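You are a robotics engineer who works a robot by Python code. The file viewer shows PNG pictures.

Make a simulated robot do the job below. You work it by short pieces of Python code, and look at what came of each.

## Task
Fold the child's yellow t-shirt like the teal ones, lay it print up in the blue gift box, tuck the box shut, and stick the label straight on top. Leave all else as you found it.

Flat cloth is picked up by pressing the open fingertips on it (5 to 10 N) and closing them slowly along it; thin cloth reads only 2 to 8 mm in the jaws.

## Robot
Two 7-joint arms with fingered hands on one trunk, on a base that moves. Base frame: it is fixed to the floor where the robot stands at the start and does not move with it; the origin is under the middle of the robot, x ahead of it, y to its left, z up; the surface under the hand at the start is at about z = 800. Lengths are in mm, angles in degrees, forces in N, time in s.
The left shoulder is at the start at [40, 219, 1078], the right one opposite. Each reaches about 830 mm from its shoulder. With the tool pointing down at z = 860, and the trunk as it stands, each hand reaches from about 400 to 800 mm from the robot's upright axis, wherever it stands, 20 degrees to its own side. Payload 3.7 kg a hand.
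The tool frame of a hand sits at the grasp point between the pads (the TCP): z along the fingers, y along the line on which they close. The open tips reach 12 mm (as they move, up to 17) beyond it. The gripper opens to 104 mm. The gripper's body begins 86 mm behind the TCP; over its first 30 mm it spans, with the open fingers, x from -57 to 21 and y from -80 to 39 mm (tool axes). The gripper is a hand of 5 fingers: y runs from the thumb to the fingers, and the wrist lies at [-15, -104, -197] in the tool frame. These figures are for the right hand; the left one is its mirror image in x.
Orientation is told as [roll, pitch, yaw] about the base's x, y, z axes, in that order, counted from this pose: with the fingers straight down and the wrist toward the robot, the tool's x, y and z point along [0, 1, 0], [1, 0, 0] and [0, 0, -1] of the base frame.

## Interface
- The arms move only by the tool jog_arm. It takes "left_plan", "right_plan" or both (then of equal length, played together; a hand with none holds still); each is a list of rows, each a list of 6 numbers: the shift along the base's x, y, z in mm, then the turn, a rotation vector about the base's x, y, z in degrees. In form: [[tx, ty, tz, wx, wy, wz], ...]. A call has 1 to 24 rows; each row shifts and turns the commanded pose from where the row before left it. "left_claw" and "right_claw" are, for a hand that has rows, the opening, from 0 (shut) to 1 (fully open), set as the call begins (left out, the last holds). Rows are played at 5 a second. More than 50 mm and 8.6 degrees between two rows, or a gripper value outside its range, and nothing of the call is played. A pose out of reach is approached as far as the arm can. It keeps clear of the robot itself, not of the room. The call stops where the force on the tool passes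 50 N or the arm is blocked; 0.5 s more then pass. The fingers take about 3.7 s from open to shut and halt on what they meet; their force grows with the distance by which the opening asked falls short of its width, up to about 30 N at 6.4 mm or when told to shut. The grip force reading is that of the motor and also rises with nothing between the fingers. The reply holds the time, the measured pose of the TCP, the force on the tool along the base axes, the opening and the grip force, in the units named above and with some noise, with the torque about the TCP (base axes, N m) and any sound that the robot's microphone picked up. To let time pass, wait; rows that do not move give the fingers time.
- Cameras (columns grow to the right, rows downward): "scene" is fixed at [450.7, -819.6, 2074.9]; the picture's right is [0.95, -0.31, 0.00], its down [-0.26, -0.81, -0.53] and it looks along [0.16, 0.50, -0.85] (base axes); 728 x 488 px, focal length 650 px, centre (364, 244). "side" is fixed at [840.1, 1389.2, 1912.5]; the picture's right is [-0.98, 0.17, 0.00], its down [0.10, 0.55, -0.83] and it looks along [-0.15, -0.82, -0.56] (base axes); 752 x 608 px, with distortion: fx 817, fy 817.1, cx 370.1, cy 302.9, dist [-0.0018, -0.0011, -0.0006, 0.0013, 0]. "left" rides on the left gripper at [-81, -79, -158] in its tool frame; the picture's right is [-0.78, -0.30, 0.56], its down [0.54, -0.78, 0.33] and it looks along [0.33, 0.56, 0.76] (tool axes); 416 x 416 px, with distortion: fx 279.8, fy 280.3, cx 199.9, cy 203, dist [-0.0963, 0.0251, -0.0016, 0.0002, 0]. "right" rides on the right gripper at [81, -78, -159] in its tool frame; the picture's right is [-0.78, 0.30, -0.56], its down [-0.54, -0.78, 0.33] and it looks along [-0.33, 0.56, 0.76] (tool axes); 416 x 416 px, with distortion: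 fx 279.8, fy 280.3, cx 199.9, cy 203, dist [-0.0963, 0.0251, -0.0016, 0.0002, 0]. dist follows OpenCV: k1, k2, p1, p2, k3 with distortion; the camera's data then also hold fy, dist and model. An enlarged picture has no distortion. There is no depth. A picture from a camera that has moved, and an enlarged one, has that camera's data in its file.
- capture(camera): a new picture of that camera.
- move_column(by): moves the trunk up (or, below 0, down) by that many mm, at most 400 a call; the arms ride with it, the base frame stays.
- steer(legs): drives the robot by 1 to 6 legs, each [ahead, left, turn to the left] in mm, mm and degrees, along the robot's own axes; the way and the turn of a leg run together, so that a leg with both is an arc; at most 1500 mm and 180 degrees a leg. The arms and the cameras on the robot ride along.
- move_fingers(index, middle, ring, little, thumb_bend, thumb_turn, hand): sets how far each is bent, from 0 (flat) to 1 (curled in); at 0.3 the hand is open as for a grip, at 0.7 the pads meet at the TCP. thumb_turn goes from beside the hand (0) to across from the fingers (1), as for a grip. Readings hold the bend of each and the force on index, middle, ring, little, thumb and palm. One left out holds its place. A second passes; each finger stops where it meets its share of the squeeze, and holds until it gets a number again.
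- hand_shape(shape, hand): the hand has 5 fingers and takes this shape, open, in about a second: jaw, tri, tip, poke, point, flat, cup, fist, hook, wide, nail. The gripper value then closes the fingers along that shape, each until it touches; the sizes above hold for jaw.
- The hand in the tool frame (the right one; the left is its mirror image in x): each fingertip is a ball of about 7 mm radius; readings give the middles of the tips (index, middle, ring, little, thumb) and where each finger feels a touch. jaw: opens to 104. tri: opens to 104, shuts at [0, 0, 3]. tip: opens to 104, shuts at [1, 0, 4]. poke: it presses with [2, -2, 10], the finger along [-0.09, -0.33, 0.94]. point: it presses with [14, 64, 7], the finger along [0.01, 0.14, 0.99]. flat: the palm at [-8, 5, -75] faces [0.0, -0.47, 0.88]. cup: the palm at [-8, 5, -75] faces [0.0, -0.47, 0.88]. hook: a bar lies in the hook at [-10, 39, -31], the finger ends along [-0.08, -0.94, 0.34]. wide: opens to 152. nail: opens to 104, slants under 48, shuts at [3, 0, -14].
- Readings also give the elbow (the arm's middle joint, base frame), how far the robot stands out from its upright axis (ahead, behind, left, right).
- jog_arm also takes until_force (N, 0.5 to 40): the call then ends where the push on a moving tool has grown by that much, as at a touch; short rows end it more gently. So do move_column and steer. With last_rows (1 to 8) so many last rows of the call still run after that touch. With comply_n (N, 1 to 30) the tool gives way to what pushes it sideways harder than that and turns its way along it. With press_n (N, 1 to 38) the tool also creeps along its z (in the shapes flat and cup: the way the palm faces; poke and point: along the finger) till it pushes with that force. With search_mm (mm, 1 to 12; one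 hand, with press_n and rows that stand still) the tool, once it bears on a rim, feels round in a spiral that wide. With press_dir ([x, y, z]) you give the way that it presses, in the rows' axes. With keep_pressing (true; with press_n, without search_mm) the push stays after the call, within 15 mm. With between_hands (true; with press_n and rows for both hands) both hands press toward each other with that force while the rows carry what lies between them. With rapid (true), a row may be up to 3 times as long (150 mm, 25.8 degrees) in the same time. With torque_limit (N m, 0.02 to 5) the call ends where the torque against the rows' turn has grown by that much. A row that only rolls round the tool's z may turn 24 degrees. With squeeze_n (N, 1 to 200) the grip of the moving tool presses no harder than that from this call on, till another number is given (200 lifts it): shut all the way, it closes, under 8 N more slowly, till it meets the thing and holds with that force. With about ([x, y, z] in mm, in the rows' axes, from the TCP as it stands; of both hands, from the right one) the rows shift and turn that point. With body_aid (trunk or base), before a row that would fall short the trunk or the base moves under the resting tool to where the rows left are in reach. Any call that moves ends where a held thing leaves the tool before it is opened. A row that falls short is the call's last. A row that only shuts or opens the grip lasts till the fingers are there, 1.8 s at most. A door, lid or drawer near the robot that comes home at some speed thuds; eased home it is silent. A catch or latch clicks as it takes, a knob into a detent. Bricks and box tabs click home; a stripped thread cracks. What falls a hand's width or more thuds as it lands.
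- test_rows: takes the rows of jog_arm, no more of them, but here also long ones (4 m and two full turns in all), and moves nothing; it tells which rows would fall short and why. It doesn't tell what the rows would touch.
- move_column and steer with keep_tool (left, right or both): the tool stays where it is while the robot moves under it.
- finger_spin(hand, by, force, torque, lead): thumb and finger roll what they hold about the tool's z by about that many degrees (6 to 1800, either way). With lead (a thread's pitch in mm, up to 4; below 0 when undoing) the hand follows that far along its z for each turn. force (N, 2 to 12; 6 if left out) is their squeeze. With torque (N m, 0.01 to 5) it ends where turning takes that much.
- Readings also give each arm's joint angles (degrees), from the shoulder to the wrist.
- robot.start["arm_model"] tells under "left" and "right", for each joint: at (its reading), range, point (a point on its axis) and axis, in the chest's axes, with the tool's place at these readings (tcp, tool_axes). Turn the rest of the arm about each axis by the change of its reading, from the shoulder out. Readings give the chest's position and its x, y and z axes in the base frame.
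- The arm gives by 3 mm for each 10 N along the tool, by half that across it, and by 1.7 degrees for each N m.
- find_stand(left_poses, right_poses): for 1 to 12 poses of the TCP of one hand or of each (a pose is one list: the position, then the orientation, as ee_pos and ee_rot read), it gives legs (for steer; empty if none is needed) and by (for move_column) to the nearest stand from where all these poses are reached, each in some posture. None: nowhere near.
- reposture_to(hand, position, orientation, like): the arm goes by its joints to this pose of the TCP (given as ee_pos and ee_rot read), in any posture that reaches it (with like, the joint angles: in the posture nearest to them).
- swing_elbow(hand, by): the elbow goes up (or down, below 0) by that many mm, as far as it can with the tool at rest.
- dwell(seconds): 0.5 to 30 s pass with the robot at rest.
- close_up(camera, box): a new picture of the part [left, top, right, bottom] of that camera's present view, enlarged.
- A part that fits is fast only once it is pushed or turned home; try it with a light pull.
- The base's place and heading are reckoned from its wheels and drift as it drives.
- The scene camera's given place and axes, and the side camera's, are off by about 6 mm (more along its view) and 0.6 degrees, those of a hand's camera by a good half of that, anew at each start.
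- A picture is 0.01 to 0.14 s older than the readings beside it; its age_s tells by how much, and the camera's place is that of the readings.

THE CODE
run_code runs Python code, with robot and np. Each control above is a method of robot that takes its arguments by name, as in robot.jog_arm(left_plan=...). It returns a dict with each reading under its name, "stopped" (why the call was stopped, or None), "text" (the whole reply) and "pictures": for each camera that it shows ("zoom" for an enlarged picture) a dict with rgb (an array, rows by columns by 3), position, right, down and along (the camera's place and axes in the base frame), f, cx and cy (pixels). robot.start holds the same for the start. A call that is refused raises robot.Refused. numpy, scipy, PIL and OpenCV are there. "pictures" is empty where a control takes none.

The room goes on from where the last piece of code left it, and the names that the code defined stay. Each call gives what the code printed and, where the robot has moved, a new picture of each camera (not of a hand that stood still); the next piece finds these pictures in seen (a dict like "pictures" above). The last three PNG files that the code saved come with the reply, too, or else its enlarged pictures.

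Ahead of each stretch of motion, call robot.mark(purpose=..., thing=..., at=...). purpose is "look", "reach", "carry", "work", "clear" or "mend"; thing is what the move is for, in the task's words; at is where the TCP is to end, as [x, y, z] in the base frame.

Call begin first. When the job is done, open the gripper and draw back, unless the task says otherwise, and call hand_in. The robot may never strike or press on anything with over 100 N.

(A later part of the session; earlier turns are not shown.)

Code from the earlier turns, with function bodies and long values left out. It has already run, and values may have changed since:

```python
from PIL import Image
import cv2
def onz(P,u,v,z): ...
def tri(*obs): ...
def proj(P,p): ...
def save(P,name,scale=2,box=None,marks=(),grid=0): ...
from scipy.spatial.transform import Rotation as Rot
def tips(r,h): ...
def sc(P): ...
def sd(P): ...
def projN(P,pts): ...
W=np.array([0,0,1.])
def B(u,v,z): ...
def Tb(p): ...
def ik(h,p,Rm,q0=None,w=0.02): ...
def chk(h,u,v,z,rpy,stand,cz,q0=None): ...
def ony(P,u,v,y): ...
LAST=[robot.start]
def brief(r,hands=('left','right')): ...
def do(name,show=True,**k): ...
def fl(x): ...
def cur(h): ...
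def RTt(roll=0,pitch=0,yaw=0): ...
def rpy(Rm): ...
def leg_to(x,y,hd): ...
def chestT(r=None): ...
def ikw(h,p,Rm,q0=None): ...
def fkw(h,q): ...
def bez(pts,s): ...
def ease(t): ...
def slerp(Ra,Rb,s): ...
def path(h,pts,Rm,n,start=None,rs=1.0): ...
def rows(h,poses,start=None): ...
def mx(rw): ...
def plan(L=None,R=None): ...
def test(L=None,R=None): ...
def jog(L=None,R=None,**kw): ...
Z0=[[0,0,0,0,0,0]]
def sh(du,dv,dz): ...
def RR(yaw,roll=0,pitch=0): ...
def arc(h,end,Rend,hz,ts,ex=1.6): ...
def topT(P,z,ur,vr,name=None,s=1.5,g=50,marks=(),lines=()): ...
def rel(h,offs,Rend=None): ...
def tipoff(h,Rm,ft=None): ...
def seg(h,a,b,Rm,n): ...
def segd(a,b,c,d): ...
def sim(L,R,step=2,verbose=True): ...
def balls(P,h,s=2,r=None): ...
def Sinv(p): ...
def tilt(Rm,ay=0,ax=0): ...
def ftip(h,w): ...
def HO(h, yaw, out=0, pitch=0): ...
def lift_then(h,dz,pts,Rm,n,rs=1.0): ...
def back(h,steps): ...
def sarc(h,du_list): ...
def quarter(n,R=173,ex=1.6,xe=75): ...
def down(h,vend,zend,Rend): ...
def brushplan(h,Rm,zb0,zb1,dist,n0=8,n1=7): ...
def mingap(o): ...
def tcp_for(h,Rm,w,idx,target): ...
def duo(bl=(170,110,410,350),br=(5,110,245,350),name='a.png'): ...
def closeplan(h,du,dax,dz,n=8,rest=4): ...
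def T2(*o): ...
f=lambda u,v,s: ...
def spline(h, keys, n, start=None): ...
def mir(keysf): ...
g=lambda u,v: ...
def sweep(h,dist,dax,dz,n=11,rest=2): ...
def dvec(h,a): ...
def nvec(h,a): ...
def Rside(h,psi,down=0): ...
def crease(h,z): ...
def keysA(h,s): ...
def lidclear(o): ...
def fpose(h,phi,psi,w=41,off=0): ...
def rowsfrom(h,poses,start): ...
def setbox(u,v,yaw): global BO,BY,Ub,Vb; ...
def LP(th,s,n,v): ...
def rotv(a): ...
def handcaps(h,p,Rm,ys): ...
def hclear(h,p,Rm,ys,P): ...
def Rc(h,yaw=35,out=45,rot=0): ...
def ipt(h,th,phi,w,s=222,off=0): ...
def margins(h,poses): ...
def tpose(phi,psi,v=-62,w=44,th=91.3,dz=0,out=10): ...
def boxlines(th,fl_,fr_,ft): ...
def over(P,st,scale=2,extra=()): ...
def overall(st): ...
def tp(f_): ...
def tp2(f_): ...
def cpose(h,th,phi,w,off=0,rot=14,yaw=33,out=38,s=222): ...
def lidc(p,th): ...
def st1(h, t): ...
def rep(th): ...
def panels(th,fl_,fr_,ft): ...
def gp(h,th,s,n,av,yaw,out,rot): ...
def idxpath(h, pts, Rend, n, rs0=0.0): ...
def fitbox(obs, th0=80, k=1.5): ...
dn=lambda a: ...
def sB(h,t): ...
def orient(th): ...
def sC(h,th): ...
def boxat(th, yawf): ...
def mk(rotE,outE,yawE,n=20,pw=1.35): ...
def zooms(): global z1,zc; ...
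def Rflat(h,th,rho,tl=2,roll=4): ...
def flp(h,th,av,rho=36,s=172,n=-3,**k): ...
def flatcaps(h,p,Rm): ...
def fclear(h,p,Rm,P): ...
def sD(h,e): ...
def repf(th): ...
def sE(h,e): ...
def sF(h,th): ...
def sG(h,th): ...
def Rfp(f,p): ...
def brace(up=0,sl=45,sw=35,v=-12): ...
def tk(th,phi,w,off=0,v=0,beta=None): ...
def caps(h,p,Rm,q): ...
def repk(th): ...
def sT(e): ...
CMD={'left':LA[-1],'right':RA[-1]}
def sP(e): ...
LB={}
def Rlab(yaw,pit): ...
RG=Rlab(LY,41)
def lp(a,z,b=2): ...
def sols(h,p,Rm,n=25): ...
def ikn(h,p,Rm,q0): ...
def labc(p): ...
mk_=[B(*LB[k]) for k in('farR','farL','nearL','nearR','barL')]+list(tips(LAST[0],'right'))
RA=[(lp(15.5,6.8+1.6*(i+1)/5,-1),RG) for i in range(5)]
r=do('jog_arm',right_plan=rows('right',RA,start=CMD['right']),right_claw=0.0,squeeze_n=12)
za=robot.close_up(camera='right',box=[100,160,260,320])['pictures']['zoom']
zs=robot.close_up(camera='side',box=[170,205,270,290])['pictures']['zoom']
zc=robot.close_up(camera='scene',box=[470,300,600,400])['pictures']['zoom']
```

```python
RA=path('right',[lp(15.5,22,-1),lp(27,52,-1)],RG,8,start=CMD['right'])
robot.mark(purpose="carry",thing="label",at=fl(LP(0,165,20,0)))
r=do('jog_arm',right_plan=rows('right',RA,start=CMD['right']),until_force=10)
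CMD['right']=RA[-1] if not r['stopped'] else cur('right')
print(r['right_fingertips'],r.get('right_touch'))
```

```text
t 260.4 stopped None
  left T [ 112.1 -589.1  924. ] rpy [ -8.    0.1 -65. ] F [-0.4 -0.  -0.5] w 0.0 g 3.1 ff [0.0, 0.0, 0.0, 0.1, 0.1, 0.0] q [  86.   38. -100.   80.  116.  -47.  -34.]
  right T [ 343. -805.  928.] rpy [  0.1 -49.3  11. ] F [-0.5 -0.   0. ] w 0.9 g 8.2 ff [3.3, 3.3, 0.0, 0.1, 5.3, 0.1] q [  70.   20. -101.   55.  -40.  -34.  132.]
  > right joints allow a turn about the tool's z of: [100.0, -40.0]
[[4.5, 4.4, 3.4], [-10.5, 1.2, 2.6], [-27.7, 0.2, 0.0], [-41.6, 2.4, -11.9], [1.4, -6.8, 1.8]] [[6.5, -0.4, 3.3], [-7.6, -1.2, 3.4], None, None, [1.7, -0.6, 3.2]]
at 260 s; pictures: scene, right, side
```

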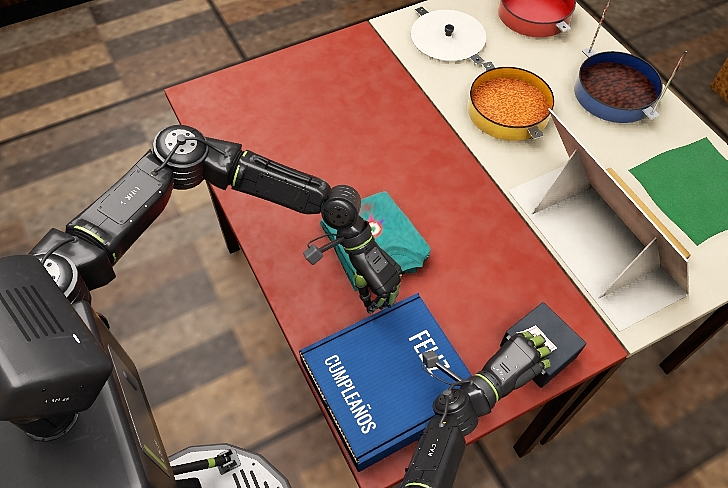

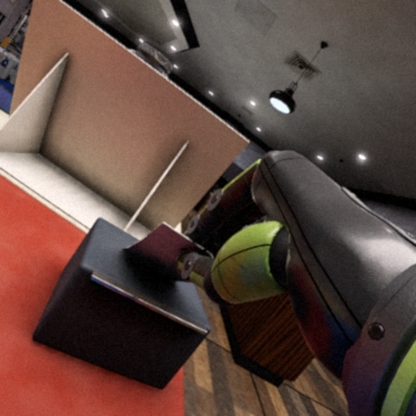

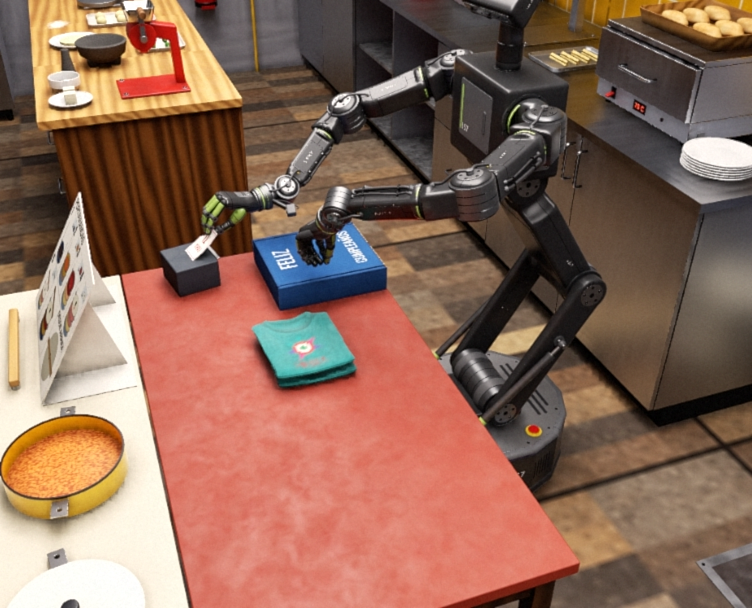

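```python
za=robot.close_up(camera='right',box=[60,180,260,380])['pictures']['zoom']
zs=robot.close_up(camera='side',box=[160,195,270,290])['pictures']['zoom']
zc=robot.close_up(camera='scene',box=[470,290,610,400])['pictures']['zoom']
save(za,'a.png',2.2);save(zs,'b.png',1.4);save(zc,'c.png',1.4)
```

```text
at 260 s; pictures: a.png, b.png, c.png
```

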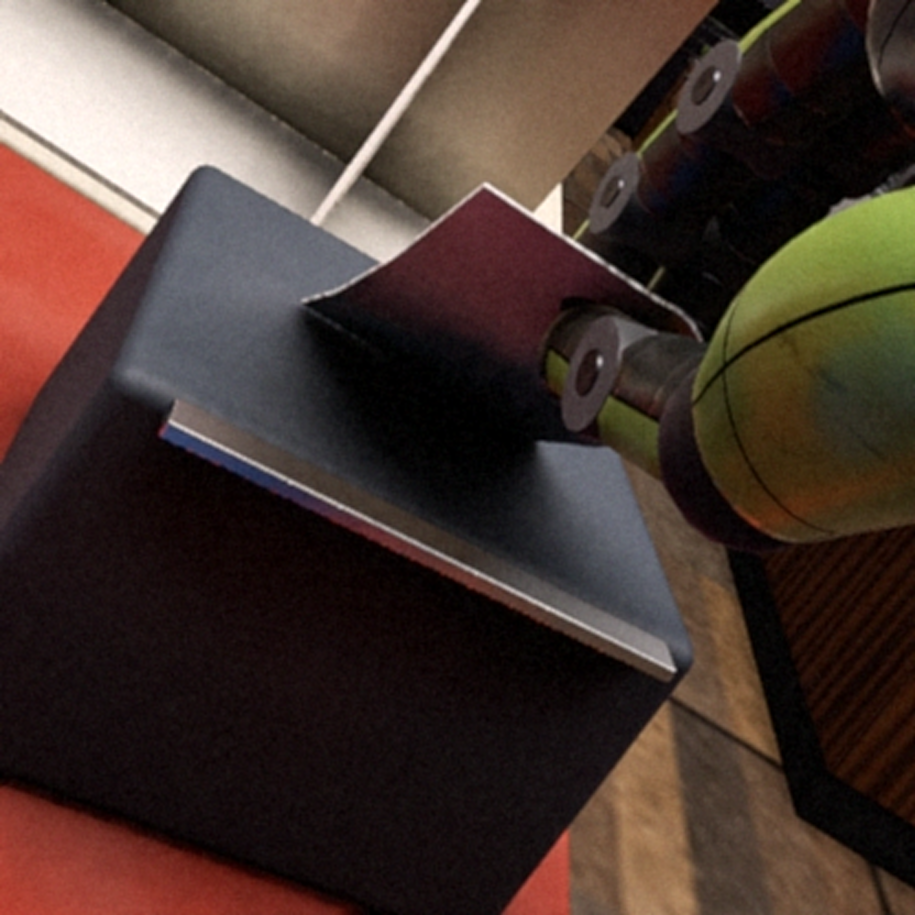

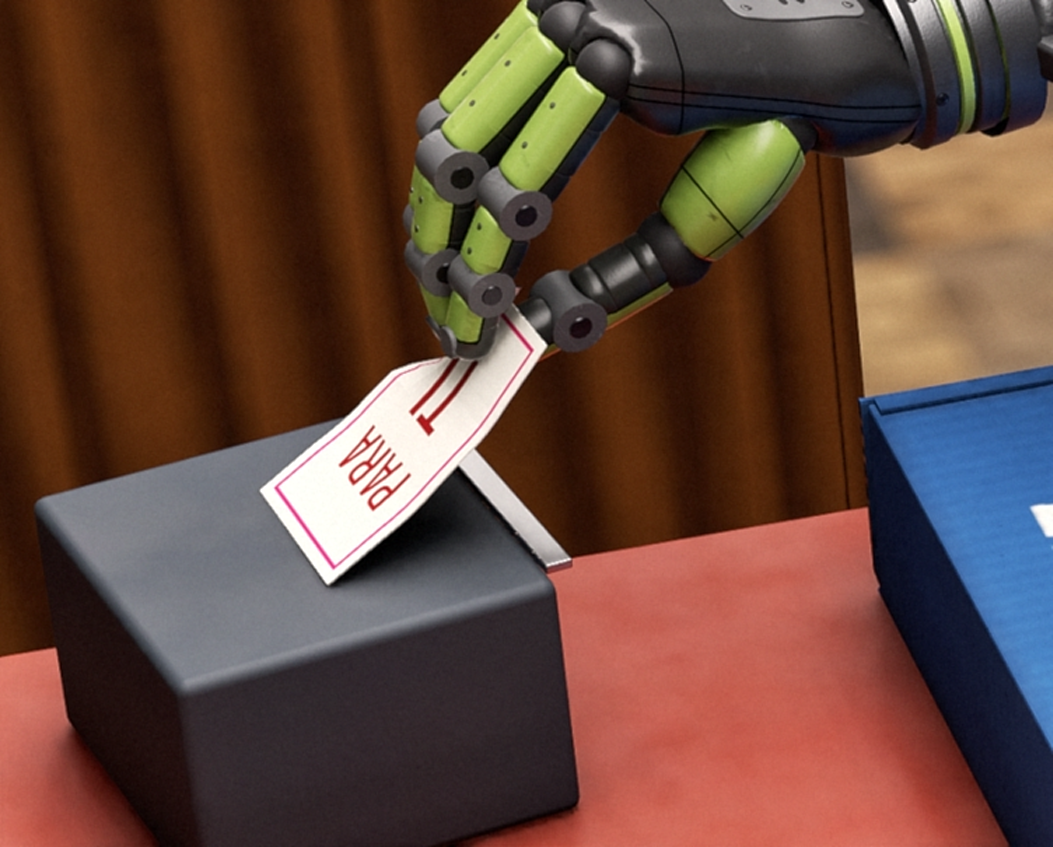

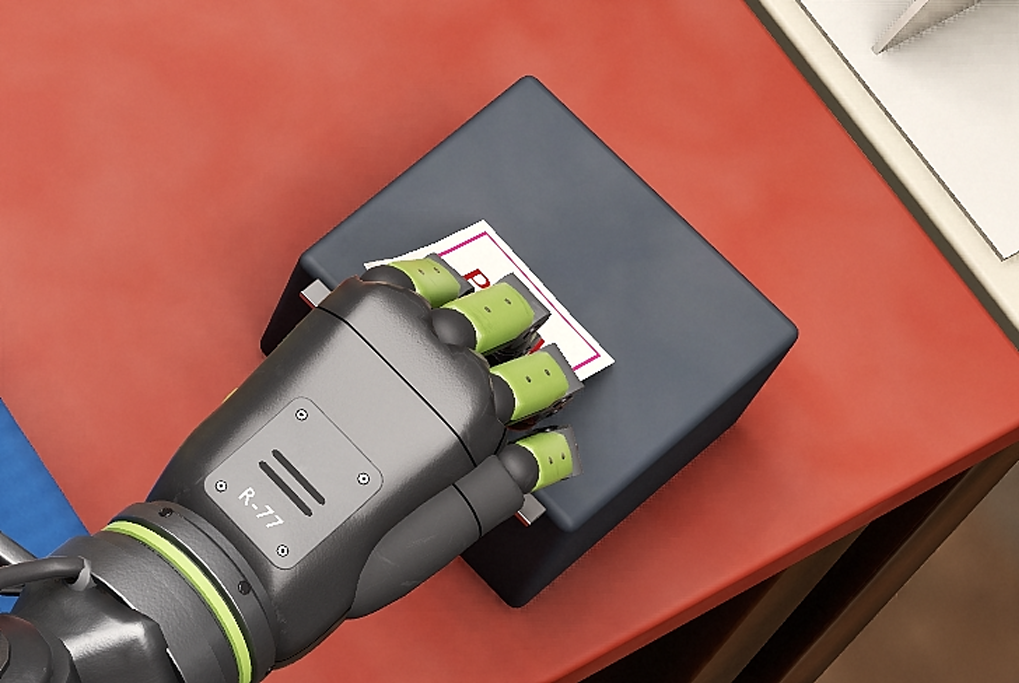

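```python
setbox(227.1,-708.5,0.9)
RH=Rlab(BY,41);pH=LP(0,140,84,0)
RA=spline('right',[(Tb(lp(24,80,-1)),RG),((Tb(lp(24,80,-1))+Tb(pH))/2+[30,-10,14],slerp(RG,RH,0.45)),(Tb(pH),RH)],18,start=CMD['right'])
k=dict(right_plan=rows('right',RA,start=CMD['right']));print(mx(k['right_plan']),mingap(sim(None,RA,step=2,verbose=False)))
t=robot.test_rows(right_plan=k['right_plan']+rows('right',[(LP(0,165,20,0),RH)],start=RA[-1]));print(t['text'])
if 'every row is in reach' in t['text']:
    r=do('jog_arm',**k);CMD['right']=RA[-1];print(r['right_fingertips'])
```

```text
(np.float64(26.0), np.float64(0.9)) 65.21989624100871
every row is in reach
right fingertips at the last pose, as now bent (base frame): [[631.0, -395.0, 888.0], [633.0, -411.0, 887.0], [632.0, -428.0, 888.0], [627.0, -443.0, 896.0], [624.0, -399.0, 880.0]]
t 264.4 stopped None
  left T [ 112.  -588.4  923.8] rpy [ -8.    0.1 -65. ] F [-0.1 -0.3 -0.7] w 0.0 g 3.1 ff [0.0, 0.1, 0.0, 0.0, 0.1, 0.0] q [  86.   38. -100.   80.  116.  -47.  -34.]
  right T [  86.8 -710.4  951.4] rpy [ -0.2 -49.3   0.8] F [-0.6 -0.2 -0.2] w 0.0 g 8.3 ff [3.0, 3.8, 0.0, 0.0, 5.4, 0.0] q [  65.   20. -106.  112.  -27.  -98.  103.]
  > right joints allow a turn about the tool's z of: [80.0, -120.0]
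[[7.5, 4.0, 3.4], [-10.5, 1.2, 2.6], [-27.7, 0.2, 0.0], [-41.6, 2.4, -11.9], [0.5, -7.2, 1.9]]
at 264 s; pictures: scene, right, side
```

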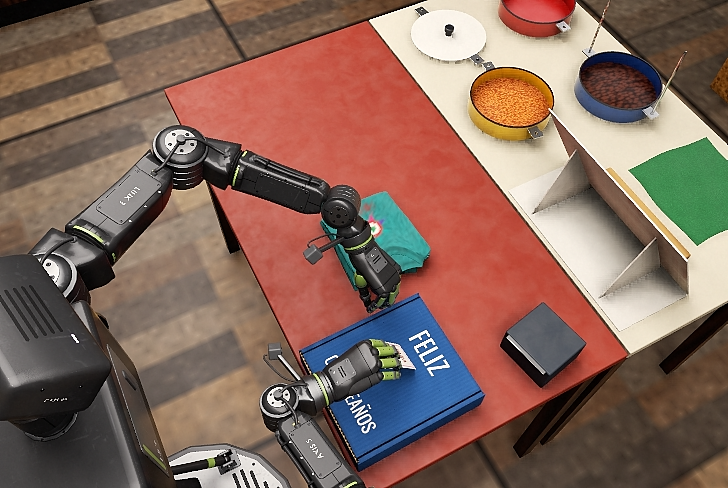

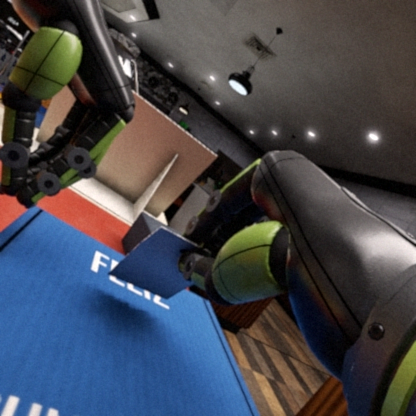

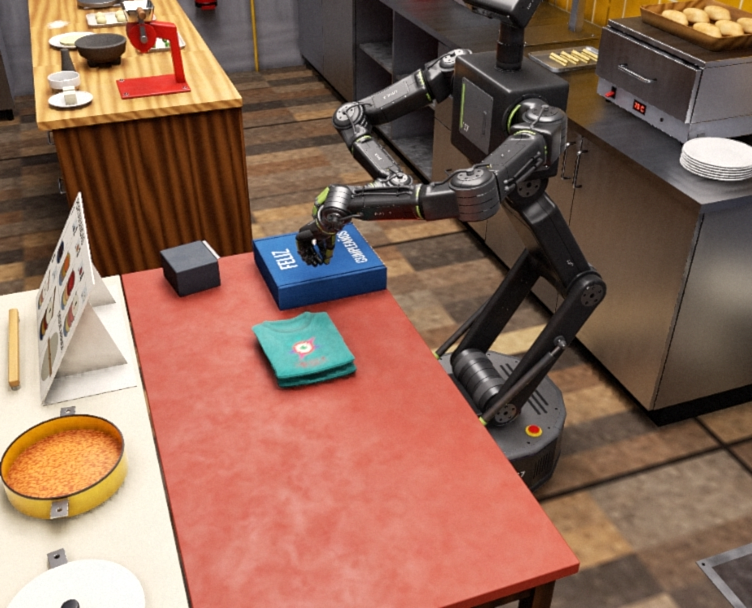

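```python
zL=robot.close_up(camera='left',box=[140,30,360,250])['pictures']['zoom']
zs=robot.close_up(camera='side',box=[255,190,385,300])['pictures']['zoom']
zc=robot.close_up(camera='scene',box=[330,300,490,430])['pictures']['zoom']
save(zL,'a.png',2.2,grid=25);save(zs,'b.png',1.5,grid=50);save(zc,'c.png',1.5,grid=50)
```

```text
at 264 s; pictures: a.png, b.png, c.png
```

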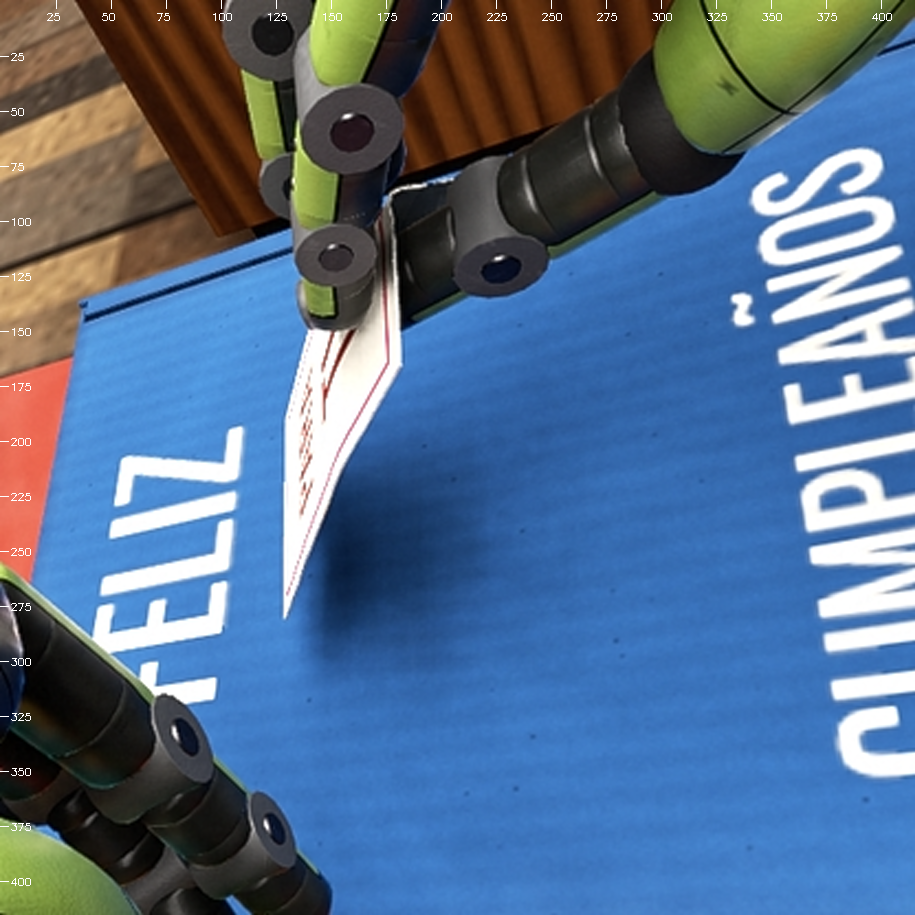

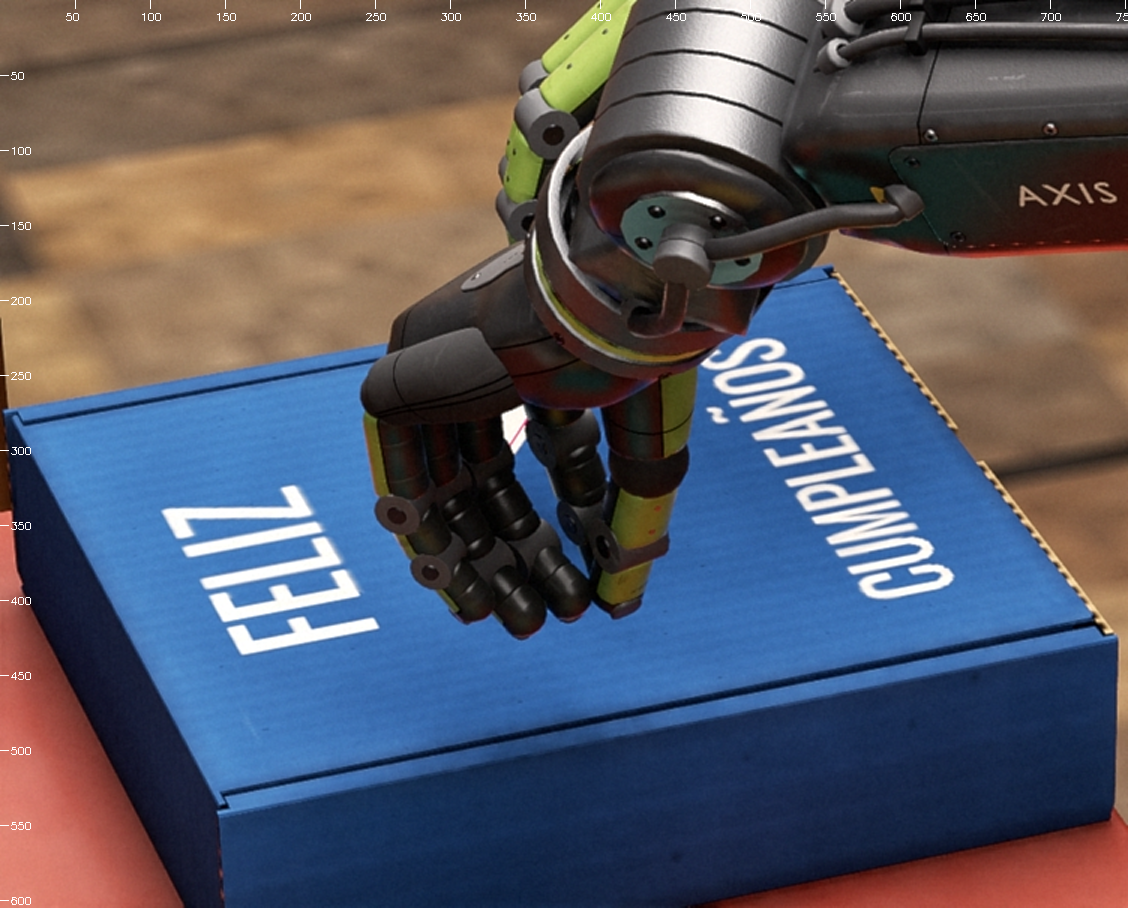

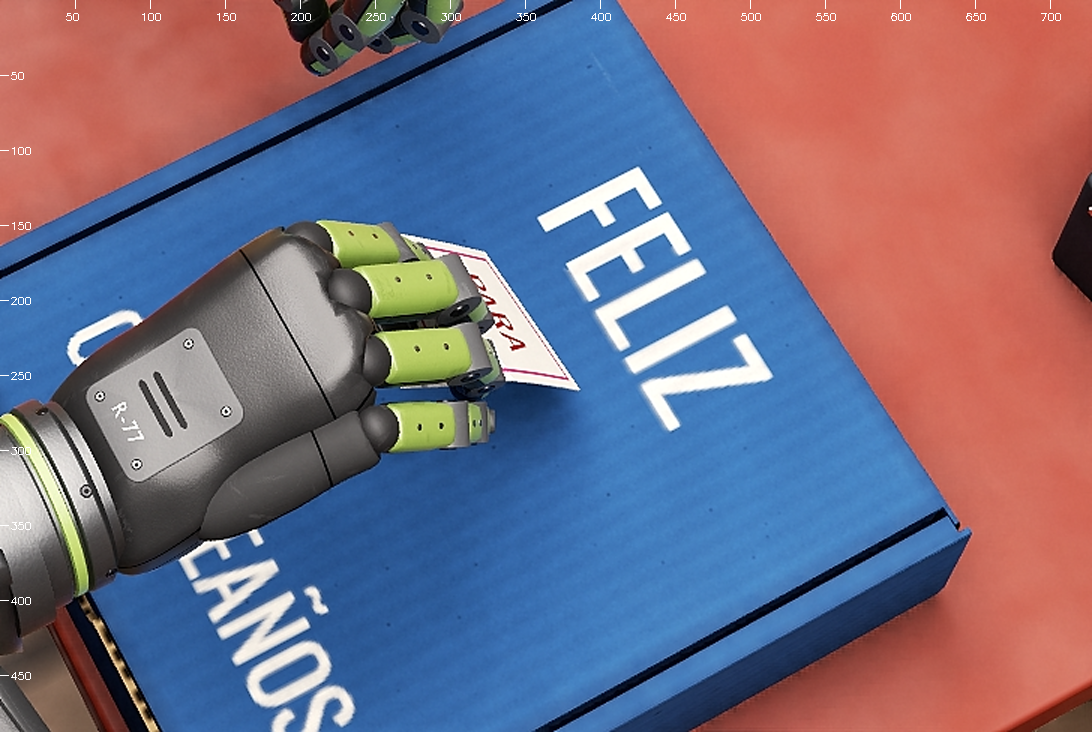

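```python
np.set_printoptions(precision=2,suppress=True)
S=robot.capture(camera='scene')['pictures']['scene']
c=proj(sc(S),LP(0,120,30,0));print(c)
zc=robot.close_up(camera='scene',box=[int(c[0]-50),int(c[1]-45),int(c[0]+50),int(c[1]+45)])['pictures']['zoom']
PL=robot.capture(camera='left')['pictures']['left'];PR=robot.capture(camera='right')['pictures']['right']
print(zc['rgb'].shape)
save(zc,'a.png',1.5);save(PL,'b.png',2.2,grid=50);save(PR,'c.png',2.2,grid=50)
```

```text
[398.99 362.54]
(488, 728, 3)
at 264 s; pictures: a.png, b.png, c.png
```

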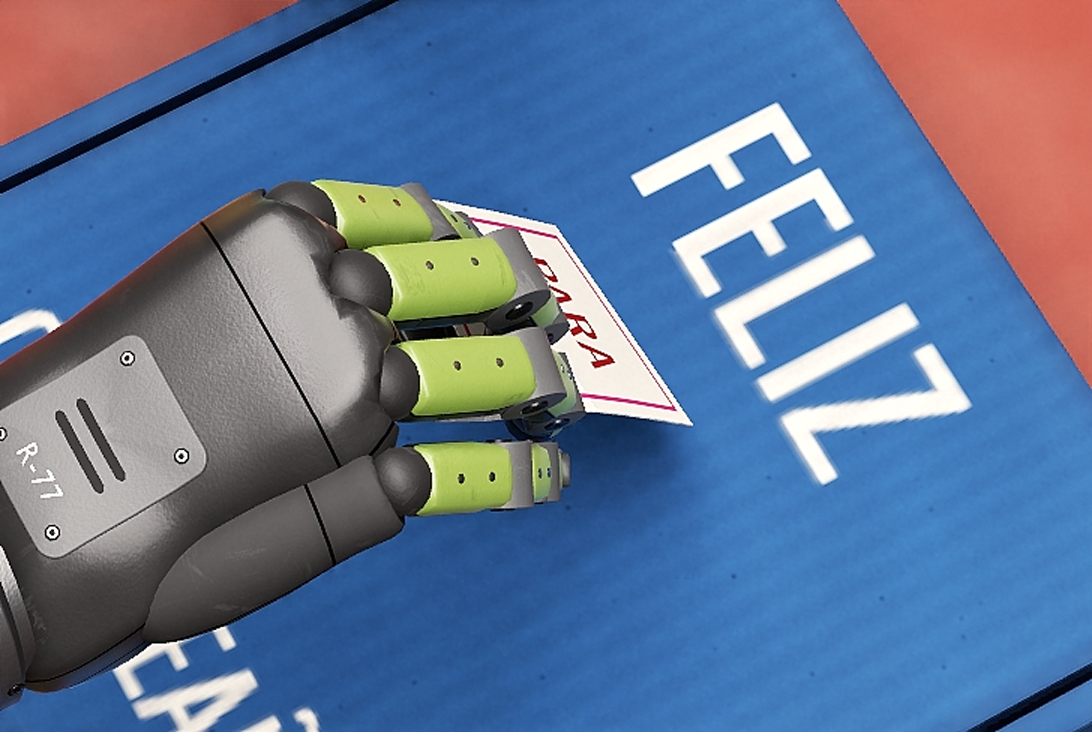

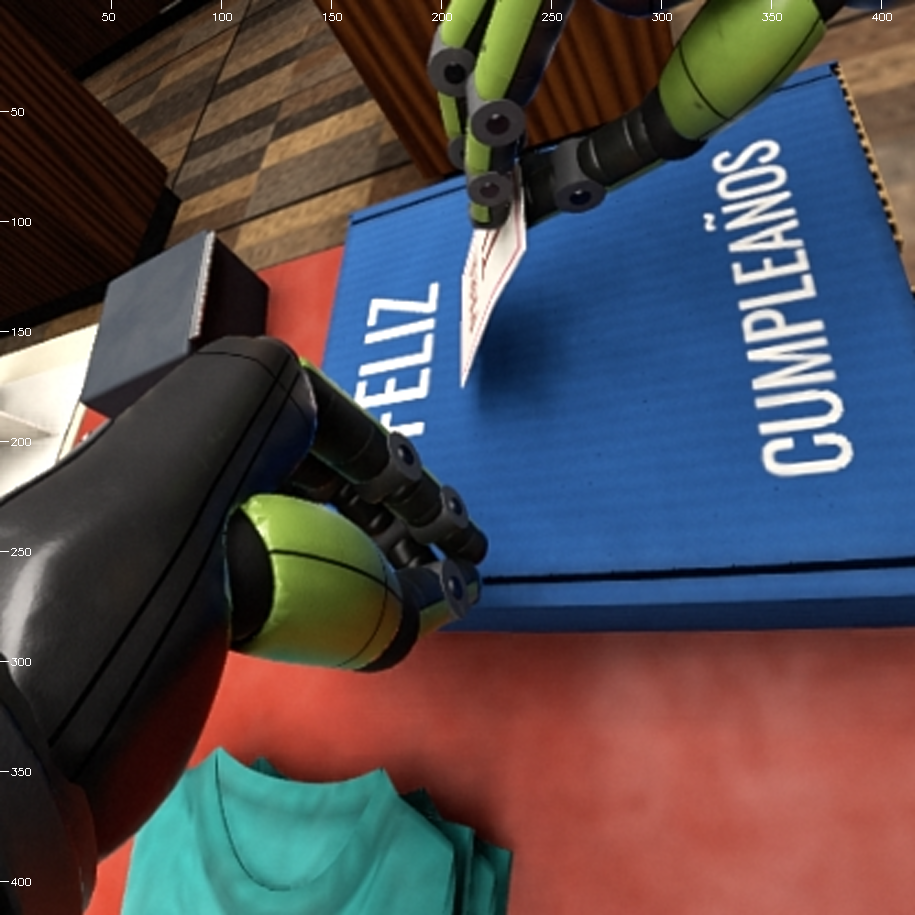

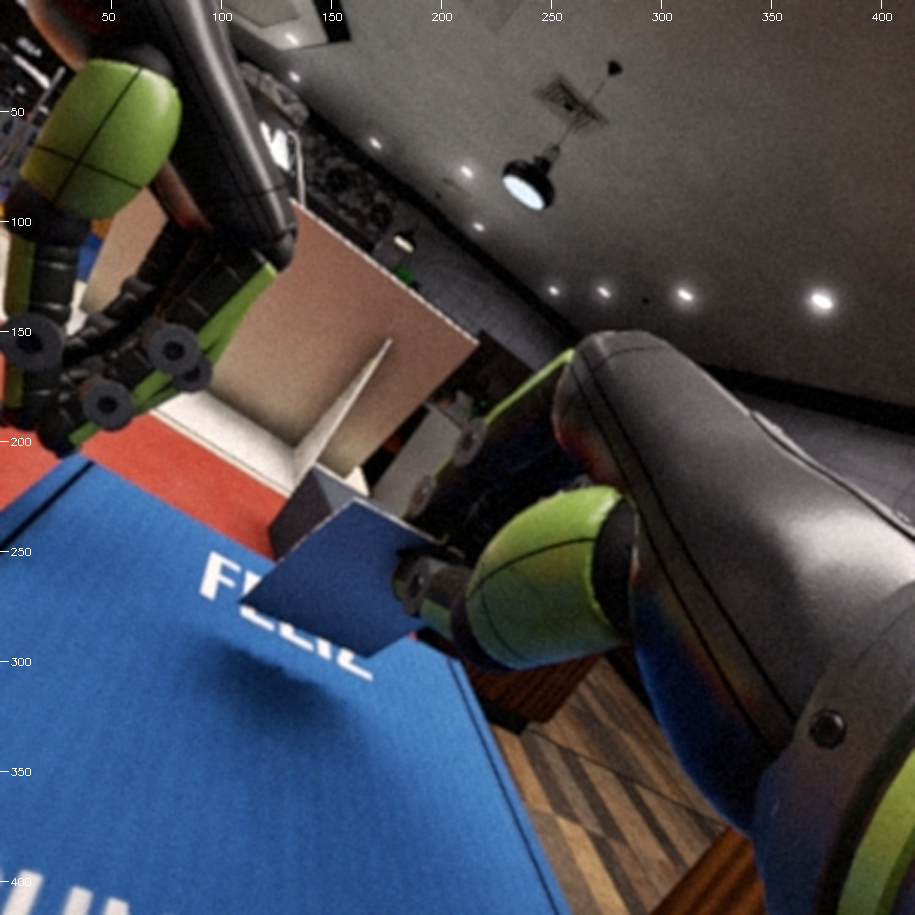

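```python
zL=robot.close_up(camera='left',box=[150,80,270,200])['pictures']['zoom']
zR=robot.close_up(camera='right',box=[80,210,200,330])['pictures']['zoom']
print(zL['rgb'].shape,zR['rgb'].shape)
save(zL,'a.png',2.2,grid=50);save(zR,'b.png',2.2,grid=50)
```

```text
(416, 416, 3) (416, 416, 3)
at 264 s; pictures: a.png, b.png
```

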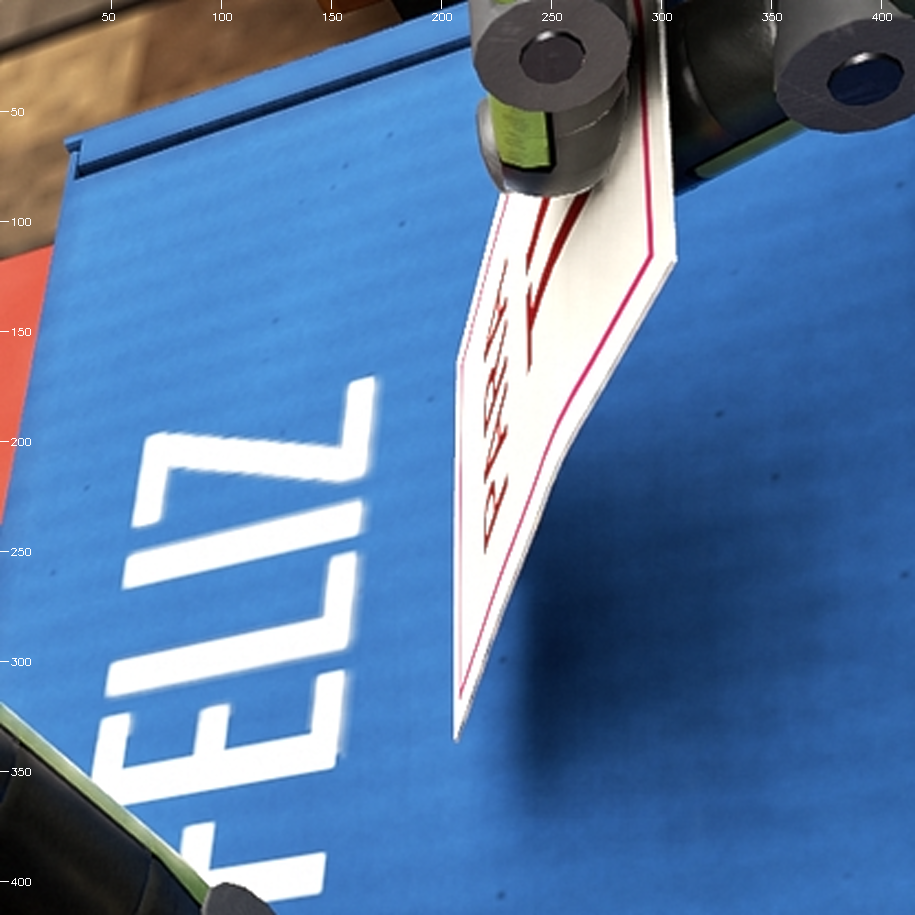

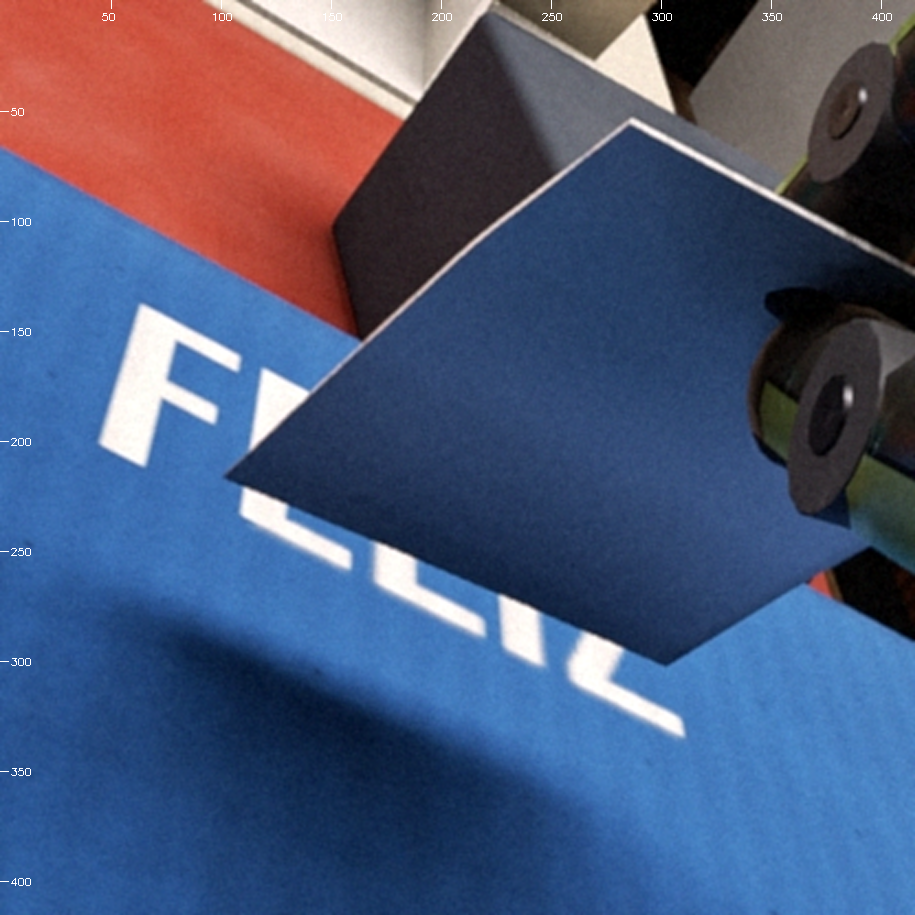

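```python
def pk(P,x,y,s): return (P,(x+.5)/s-.5,(y+.5)/s-.5)
Zc=sc(zc)
pts={'FL':[pk(Zc,556,225,1.5),pk(zL,456,742,2.2),pk(zR,223,476,2.2)],
'FR':[pk(Zc,693,425,1.5),pk(zL,457,362,2.2),pk(zR,667,665,2.2)],
'NL':[pk(zL,677,259,2.2),pk(zR,631,119,2.2)],
'Fbl':[pk(Zc,631,175,1.5),pk(zL,321,893,2.2),pk(zR,99,443,2.2)],
'Zbr':[pk(Zc,820,485,1.5),pk(zL,376,376,2.2),pk(zR,685,738,2.2)],
}
pts['Fbl']=[pk(Zc,631,175,1.5),pk(zL,321,893,2.2),pk(zR,99,443,2.2)]
for k,o in pts.items():
    p,e=tri(*o);print(k,lidc(p,0),e)
    if len(o)==3:
        for a,b in((0,1),(0,2),(1,2)):
            p,e=tri(o[a],o[b]);print('   ',a,b,lidc(p,0),e)
for k in('Fbl','Zbr'):
    for o in pts[k]: print(k,lidc(onz(*o,868.7),0))
print(lidc(cur('right')[0],0), [lidc(t,0) for t in tips(LAST[0],'right')])
```

```text
FL [97.62 20.24 34.51] [1.3, 2.2, 2.6]
    0 1 [97.26 19.35 35.98] [1.1, 1.1]
    0 2 [99.71 22.28 33.45] [1.2, 1.2]
    1 2 [94.54 17.75 32.69] [1.9, 1.9]
FR [ 94.89  22.46 -24.89] [1.1, 2.1, 1.8]
    0 1 [ 94.4   21.1  -24.06] [1.2, 1.2]
    0 2 [ 96.62  24.12 -25.53] [0.3, 0.3]
    1 2 [ 92.43  20.85 -26.65] [1.6, 1.6]
NL [149.49  89.87  34.06] [1.2, 1.2]
Fbl [70.    2.93 43.35] [1.3, 2.4, 2.9]
    0 1 [69.63  1.98 44.95] [1.1, 1.1]
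    0 2 [72.23  5.1  42.07] [1.3, 1.3]
    1 2 [66.25 -0.07 41.56] [2.1, 2.1]
Zbr [ 70.31   2.13 -45.9 ] [1.1, 2.2, 1.9]
    0 1 [ 69.73   0.38 -45.18] [1.2, 1.2]
    0 2 [ 72.03   3.98 -46.6 ] [0.1, 0.1]
    1 2 [ 67.89   0.63 -47.5 ] [1.8, 1.8]
Fbl [70.65  1.7  44.58]
Fbl [68.25  1.7  44.9 ]
Fbl [67.16  1.7  40.02]
Zbr [ 71.35   1.7  -45.93]
Zbr [ 69.15   1.7  -44.03]
Zbr [ 67.71   1.7  -48.94]
[140.3   84.4    0.26] [array([135.08,  85.2 ,   7.74]), array([137.58,  83.64, -10.25]), array([140.27,  84.61, -27.44]), array([147.91,  94.07, -41.29]), array([143.55,  77.7 ,   0.76])]
at 264 s; pictures: none, as the robot has not moved
```

```python
c=proj(sc(S),LP(0,135,0,0));print(c)
zb=robot.close_up(camera='scene',box=[int(c[0]-130),int(c[1]-100),int(c[0]+130),int(c[1]+100)])['pictures']['zoom']
def lidtop(P,name=None,n=1.7,sr=(-30,300),vr=(-170,170),k=2.5,lines=True):
    ss=np.arange(sr[0],sr[1],1/k);vv=np.arange(vr[1],vr[0],-1/k)
    SS,VV=np.meshgrid(ss,vv,indexing='ij')
    Pw=BO+(-SS[...,None])*Ub+VV[...,None]*Vb+n*W
    q=Pw-np.array(P['position']);x=q@np.array(P['right']);y=q@np.array(P['down']);z=q@np.array(P['along']);x=x/z;y=y/z
    if P.get('dist') is not None:
        k1,k2,p1,p2,k3=P['dist'];r=x*x+y*y;g=1+k1*r+k2*r*r+k3*r**3
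        x,y=x*g+2*p1*x*y+p2*(r+2*x*x),y*g+p1*(r+2*y*y)+2*p2*x*y
    mx_=(P['cx']+P['f']*x).astype(np.float32);my_=(P['cy']+P.get('fy',P['f'])*y).astype(np.float32)
    im=cv2.remap(np.ascontiguousarray(P['rgb']),mx_,my_,cv2.INTER_CUBIC)
    raw=im.copy()
    if lines:
        for s_ in range(int(np.ceil(sr[0]/30)*30),int(sr[1]),30):
            Y=int((s_-sr[0])*k);cv2.line(im,(0,Y),(12,Y),(255,255,0),1);cv2.putText(im,str(s_),(14,Y+4),0,0.4,(255,255,0),1)
        for v_ in range(int(np.ceil(vr[0]/30)*30),int(vr[1]),30):
            X=int((vr[1]-v_)*k);cv2.line(im,(X,0),(X,12),(255,255,0),1);cv2.putText(im,str(v_),(X-10,24),0,0.4,(255,255,0),1)
    if name: Image.fromarray(im).save(name)
    return raw
lidtop(sc(zb),'a.png');lidtop(PL,'b.png')
```

```text
[391.48 371.75]
at 264 s; pictures: a.png, b.png
```

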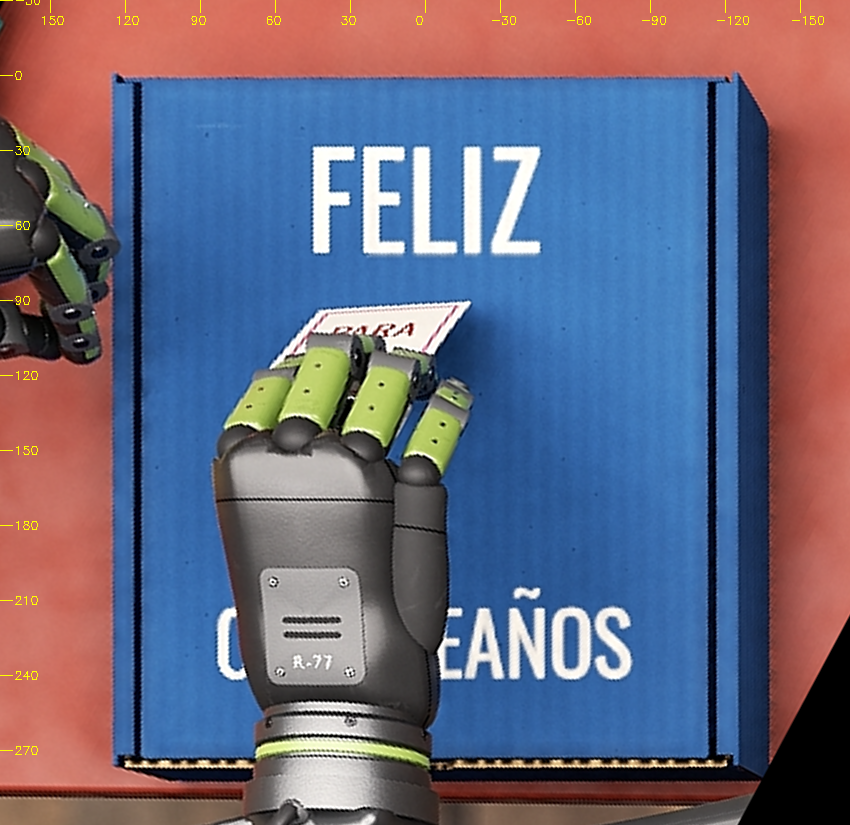

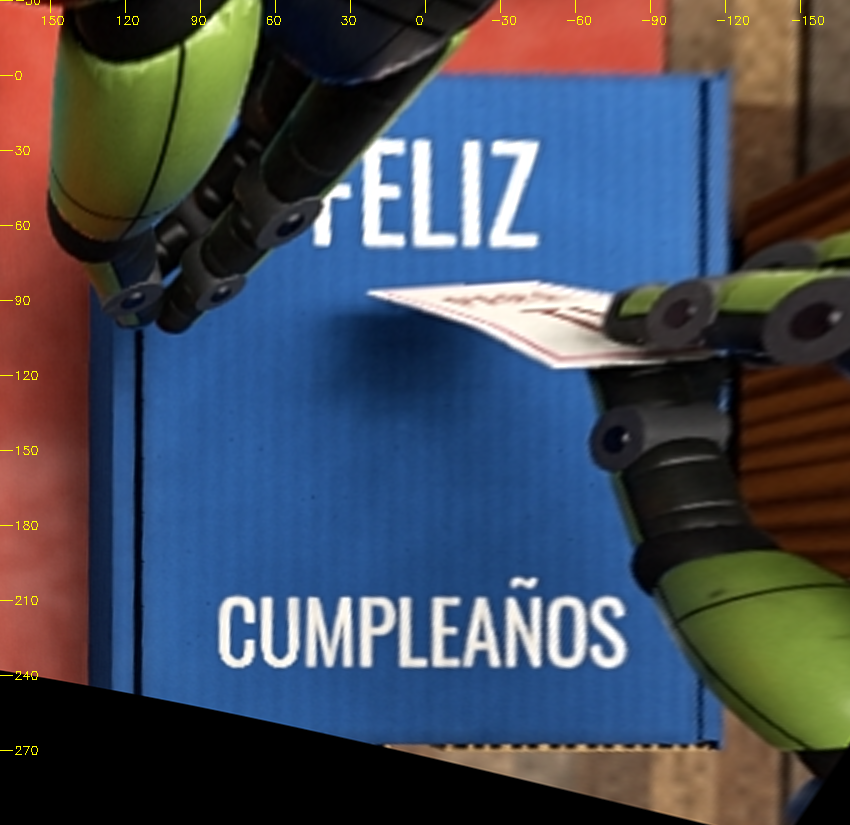

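```python
FLp=tri(*pts['FL'])[0];FRp=tri(*pts['FR'])[0];NLp=tri(*pts['NL'])[0]
ax=(FLp-NLp)/np.linalg.norm(FLp-NLp)
best=min(np.arange(-8,8,0.1),key=lambda a:np.linalg.norm(np.cross(Rot.from_rotvec(ax*np.radians(a)).apply(FLp-FRp),Vb)));print(best)
Rr=Rot.from_rotvec(ax*np.radians(best)).as_matrix()
p0,R0=CMD['right'];mid=(FLp+FRp)/2
tgt=LP(0,93.5,8,0.3)
RH2=Rr@R0;p1=tgt+Rr@(p0-mid)
print(lidc(p1,0),[lidc(tgt+Rr@(x-mid),0) for x in (FLp,FRp,NLp)])
robot.mark(purpose='carry',thing='label onto the lid of the blue gift box',at=fl(LP(0,168,20,-4)))
ps=[(p0+(p1-p0)*ease(i/4),slerp(R0,RH2,ease(i/4))) for i in range(1,5)]
r=do('jog_arm',right_plan=rows('right',ps,start=CMD['right'])+Z0*2)
CMD['right']=(p1,RH2)
def shots(s=95,n=8):
    global zc,zL,zR,Zc,PL,PR
    c=proj(sc(S),LP(0,s+15,n+10,0))
    zc=robot.close_up(camera='scene',box=[int(c[0]-50),int(c[1]-40),int(c[0]+50),int(c[1]+40)])['pictures']['zoom'];Zc=sc(zc)
    PL=robot.capture(camera='left')['pictures']['left'];PR=robot.capture(camera='right')['pictures']['right']
    def bx(c,h):
        x=int(np.clip(c[0],h,416-h));y=int(np.clip(c[1],h,416-h));return [x-h,y-h,x+h,y+h]
    zL=robot.close_up(camera='left',box=bx(proj(PL,LP(0,s+15,n+15,0)),65))['pictures']['zoom']
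    zR=robot.close_up(camera='right',box=bx(proj(PR,LP(0,s+10,n+15,0)),65))['pictures']['zoom']
    save(zc,'a.png',1.5);save(zL,'b.png',2.2);save(zR,'c.png',2.2)
shots()
```

```text
3.3999999999999595
[137.46  70.49  -4.64] [array([93.45,  7.95, 30.05]), array([ 93.55,   8.05, -29.45]), array([145.32,  77.58,  29.6 ])]
t 266.4 stopped None
  left T [ 112.03 -588.54  923.8 ] rpy [ -8.     0.1  -64.96] F [ 0.07 -0.21 -0.8 ] w 0.0 g 2.7 ff [0.0, 0.0, 0.1, 0.0, 0.1, 0.0] q [  86.   38. -100.   80.  116.  -47.  -34.]
  right T [  89.26 -716.34  937.6 ] rpy [  2.7  -49.1   -4.06] F [-0.81  0.04 -0.3 ] w 0.0 g 8.2 ff [3.0, 3.4, 0.1, 0.0, 5.5, 0.0] q [  62.   19. -106.  109.  -28.  -99.  105.]
  > right joints allow a turn about the tool's z of: [80.0, -120.0]
at 266 s; pictures: scene, right, side, a.png, b.png, c.png
```

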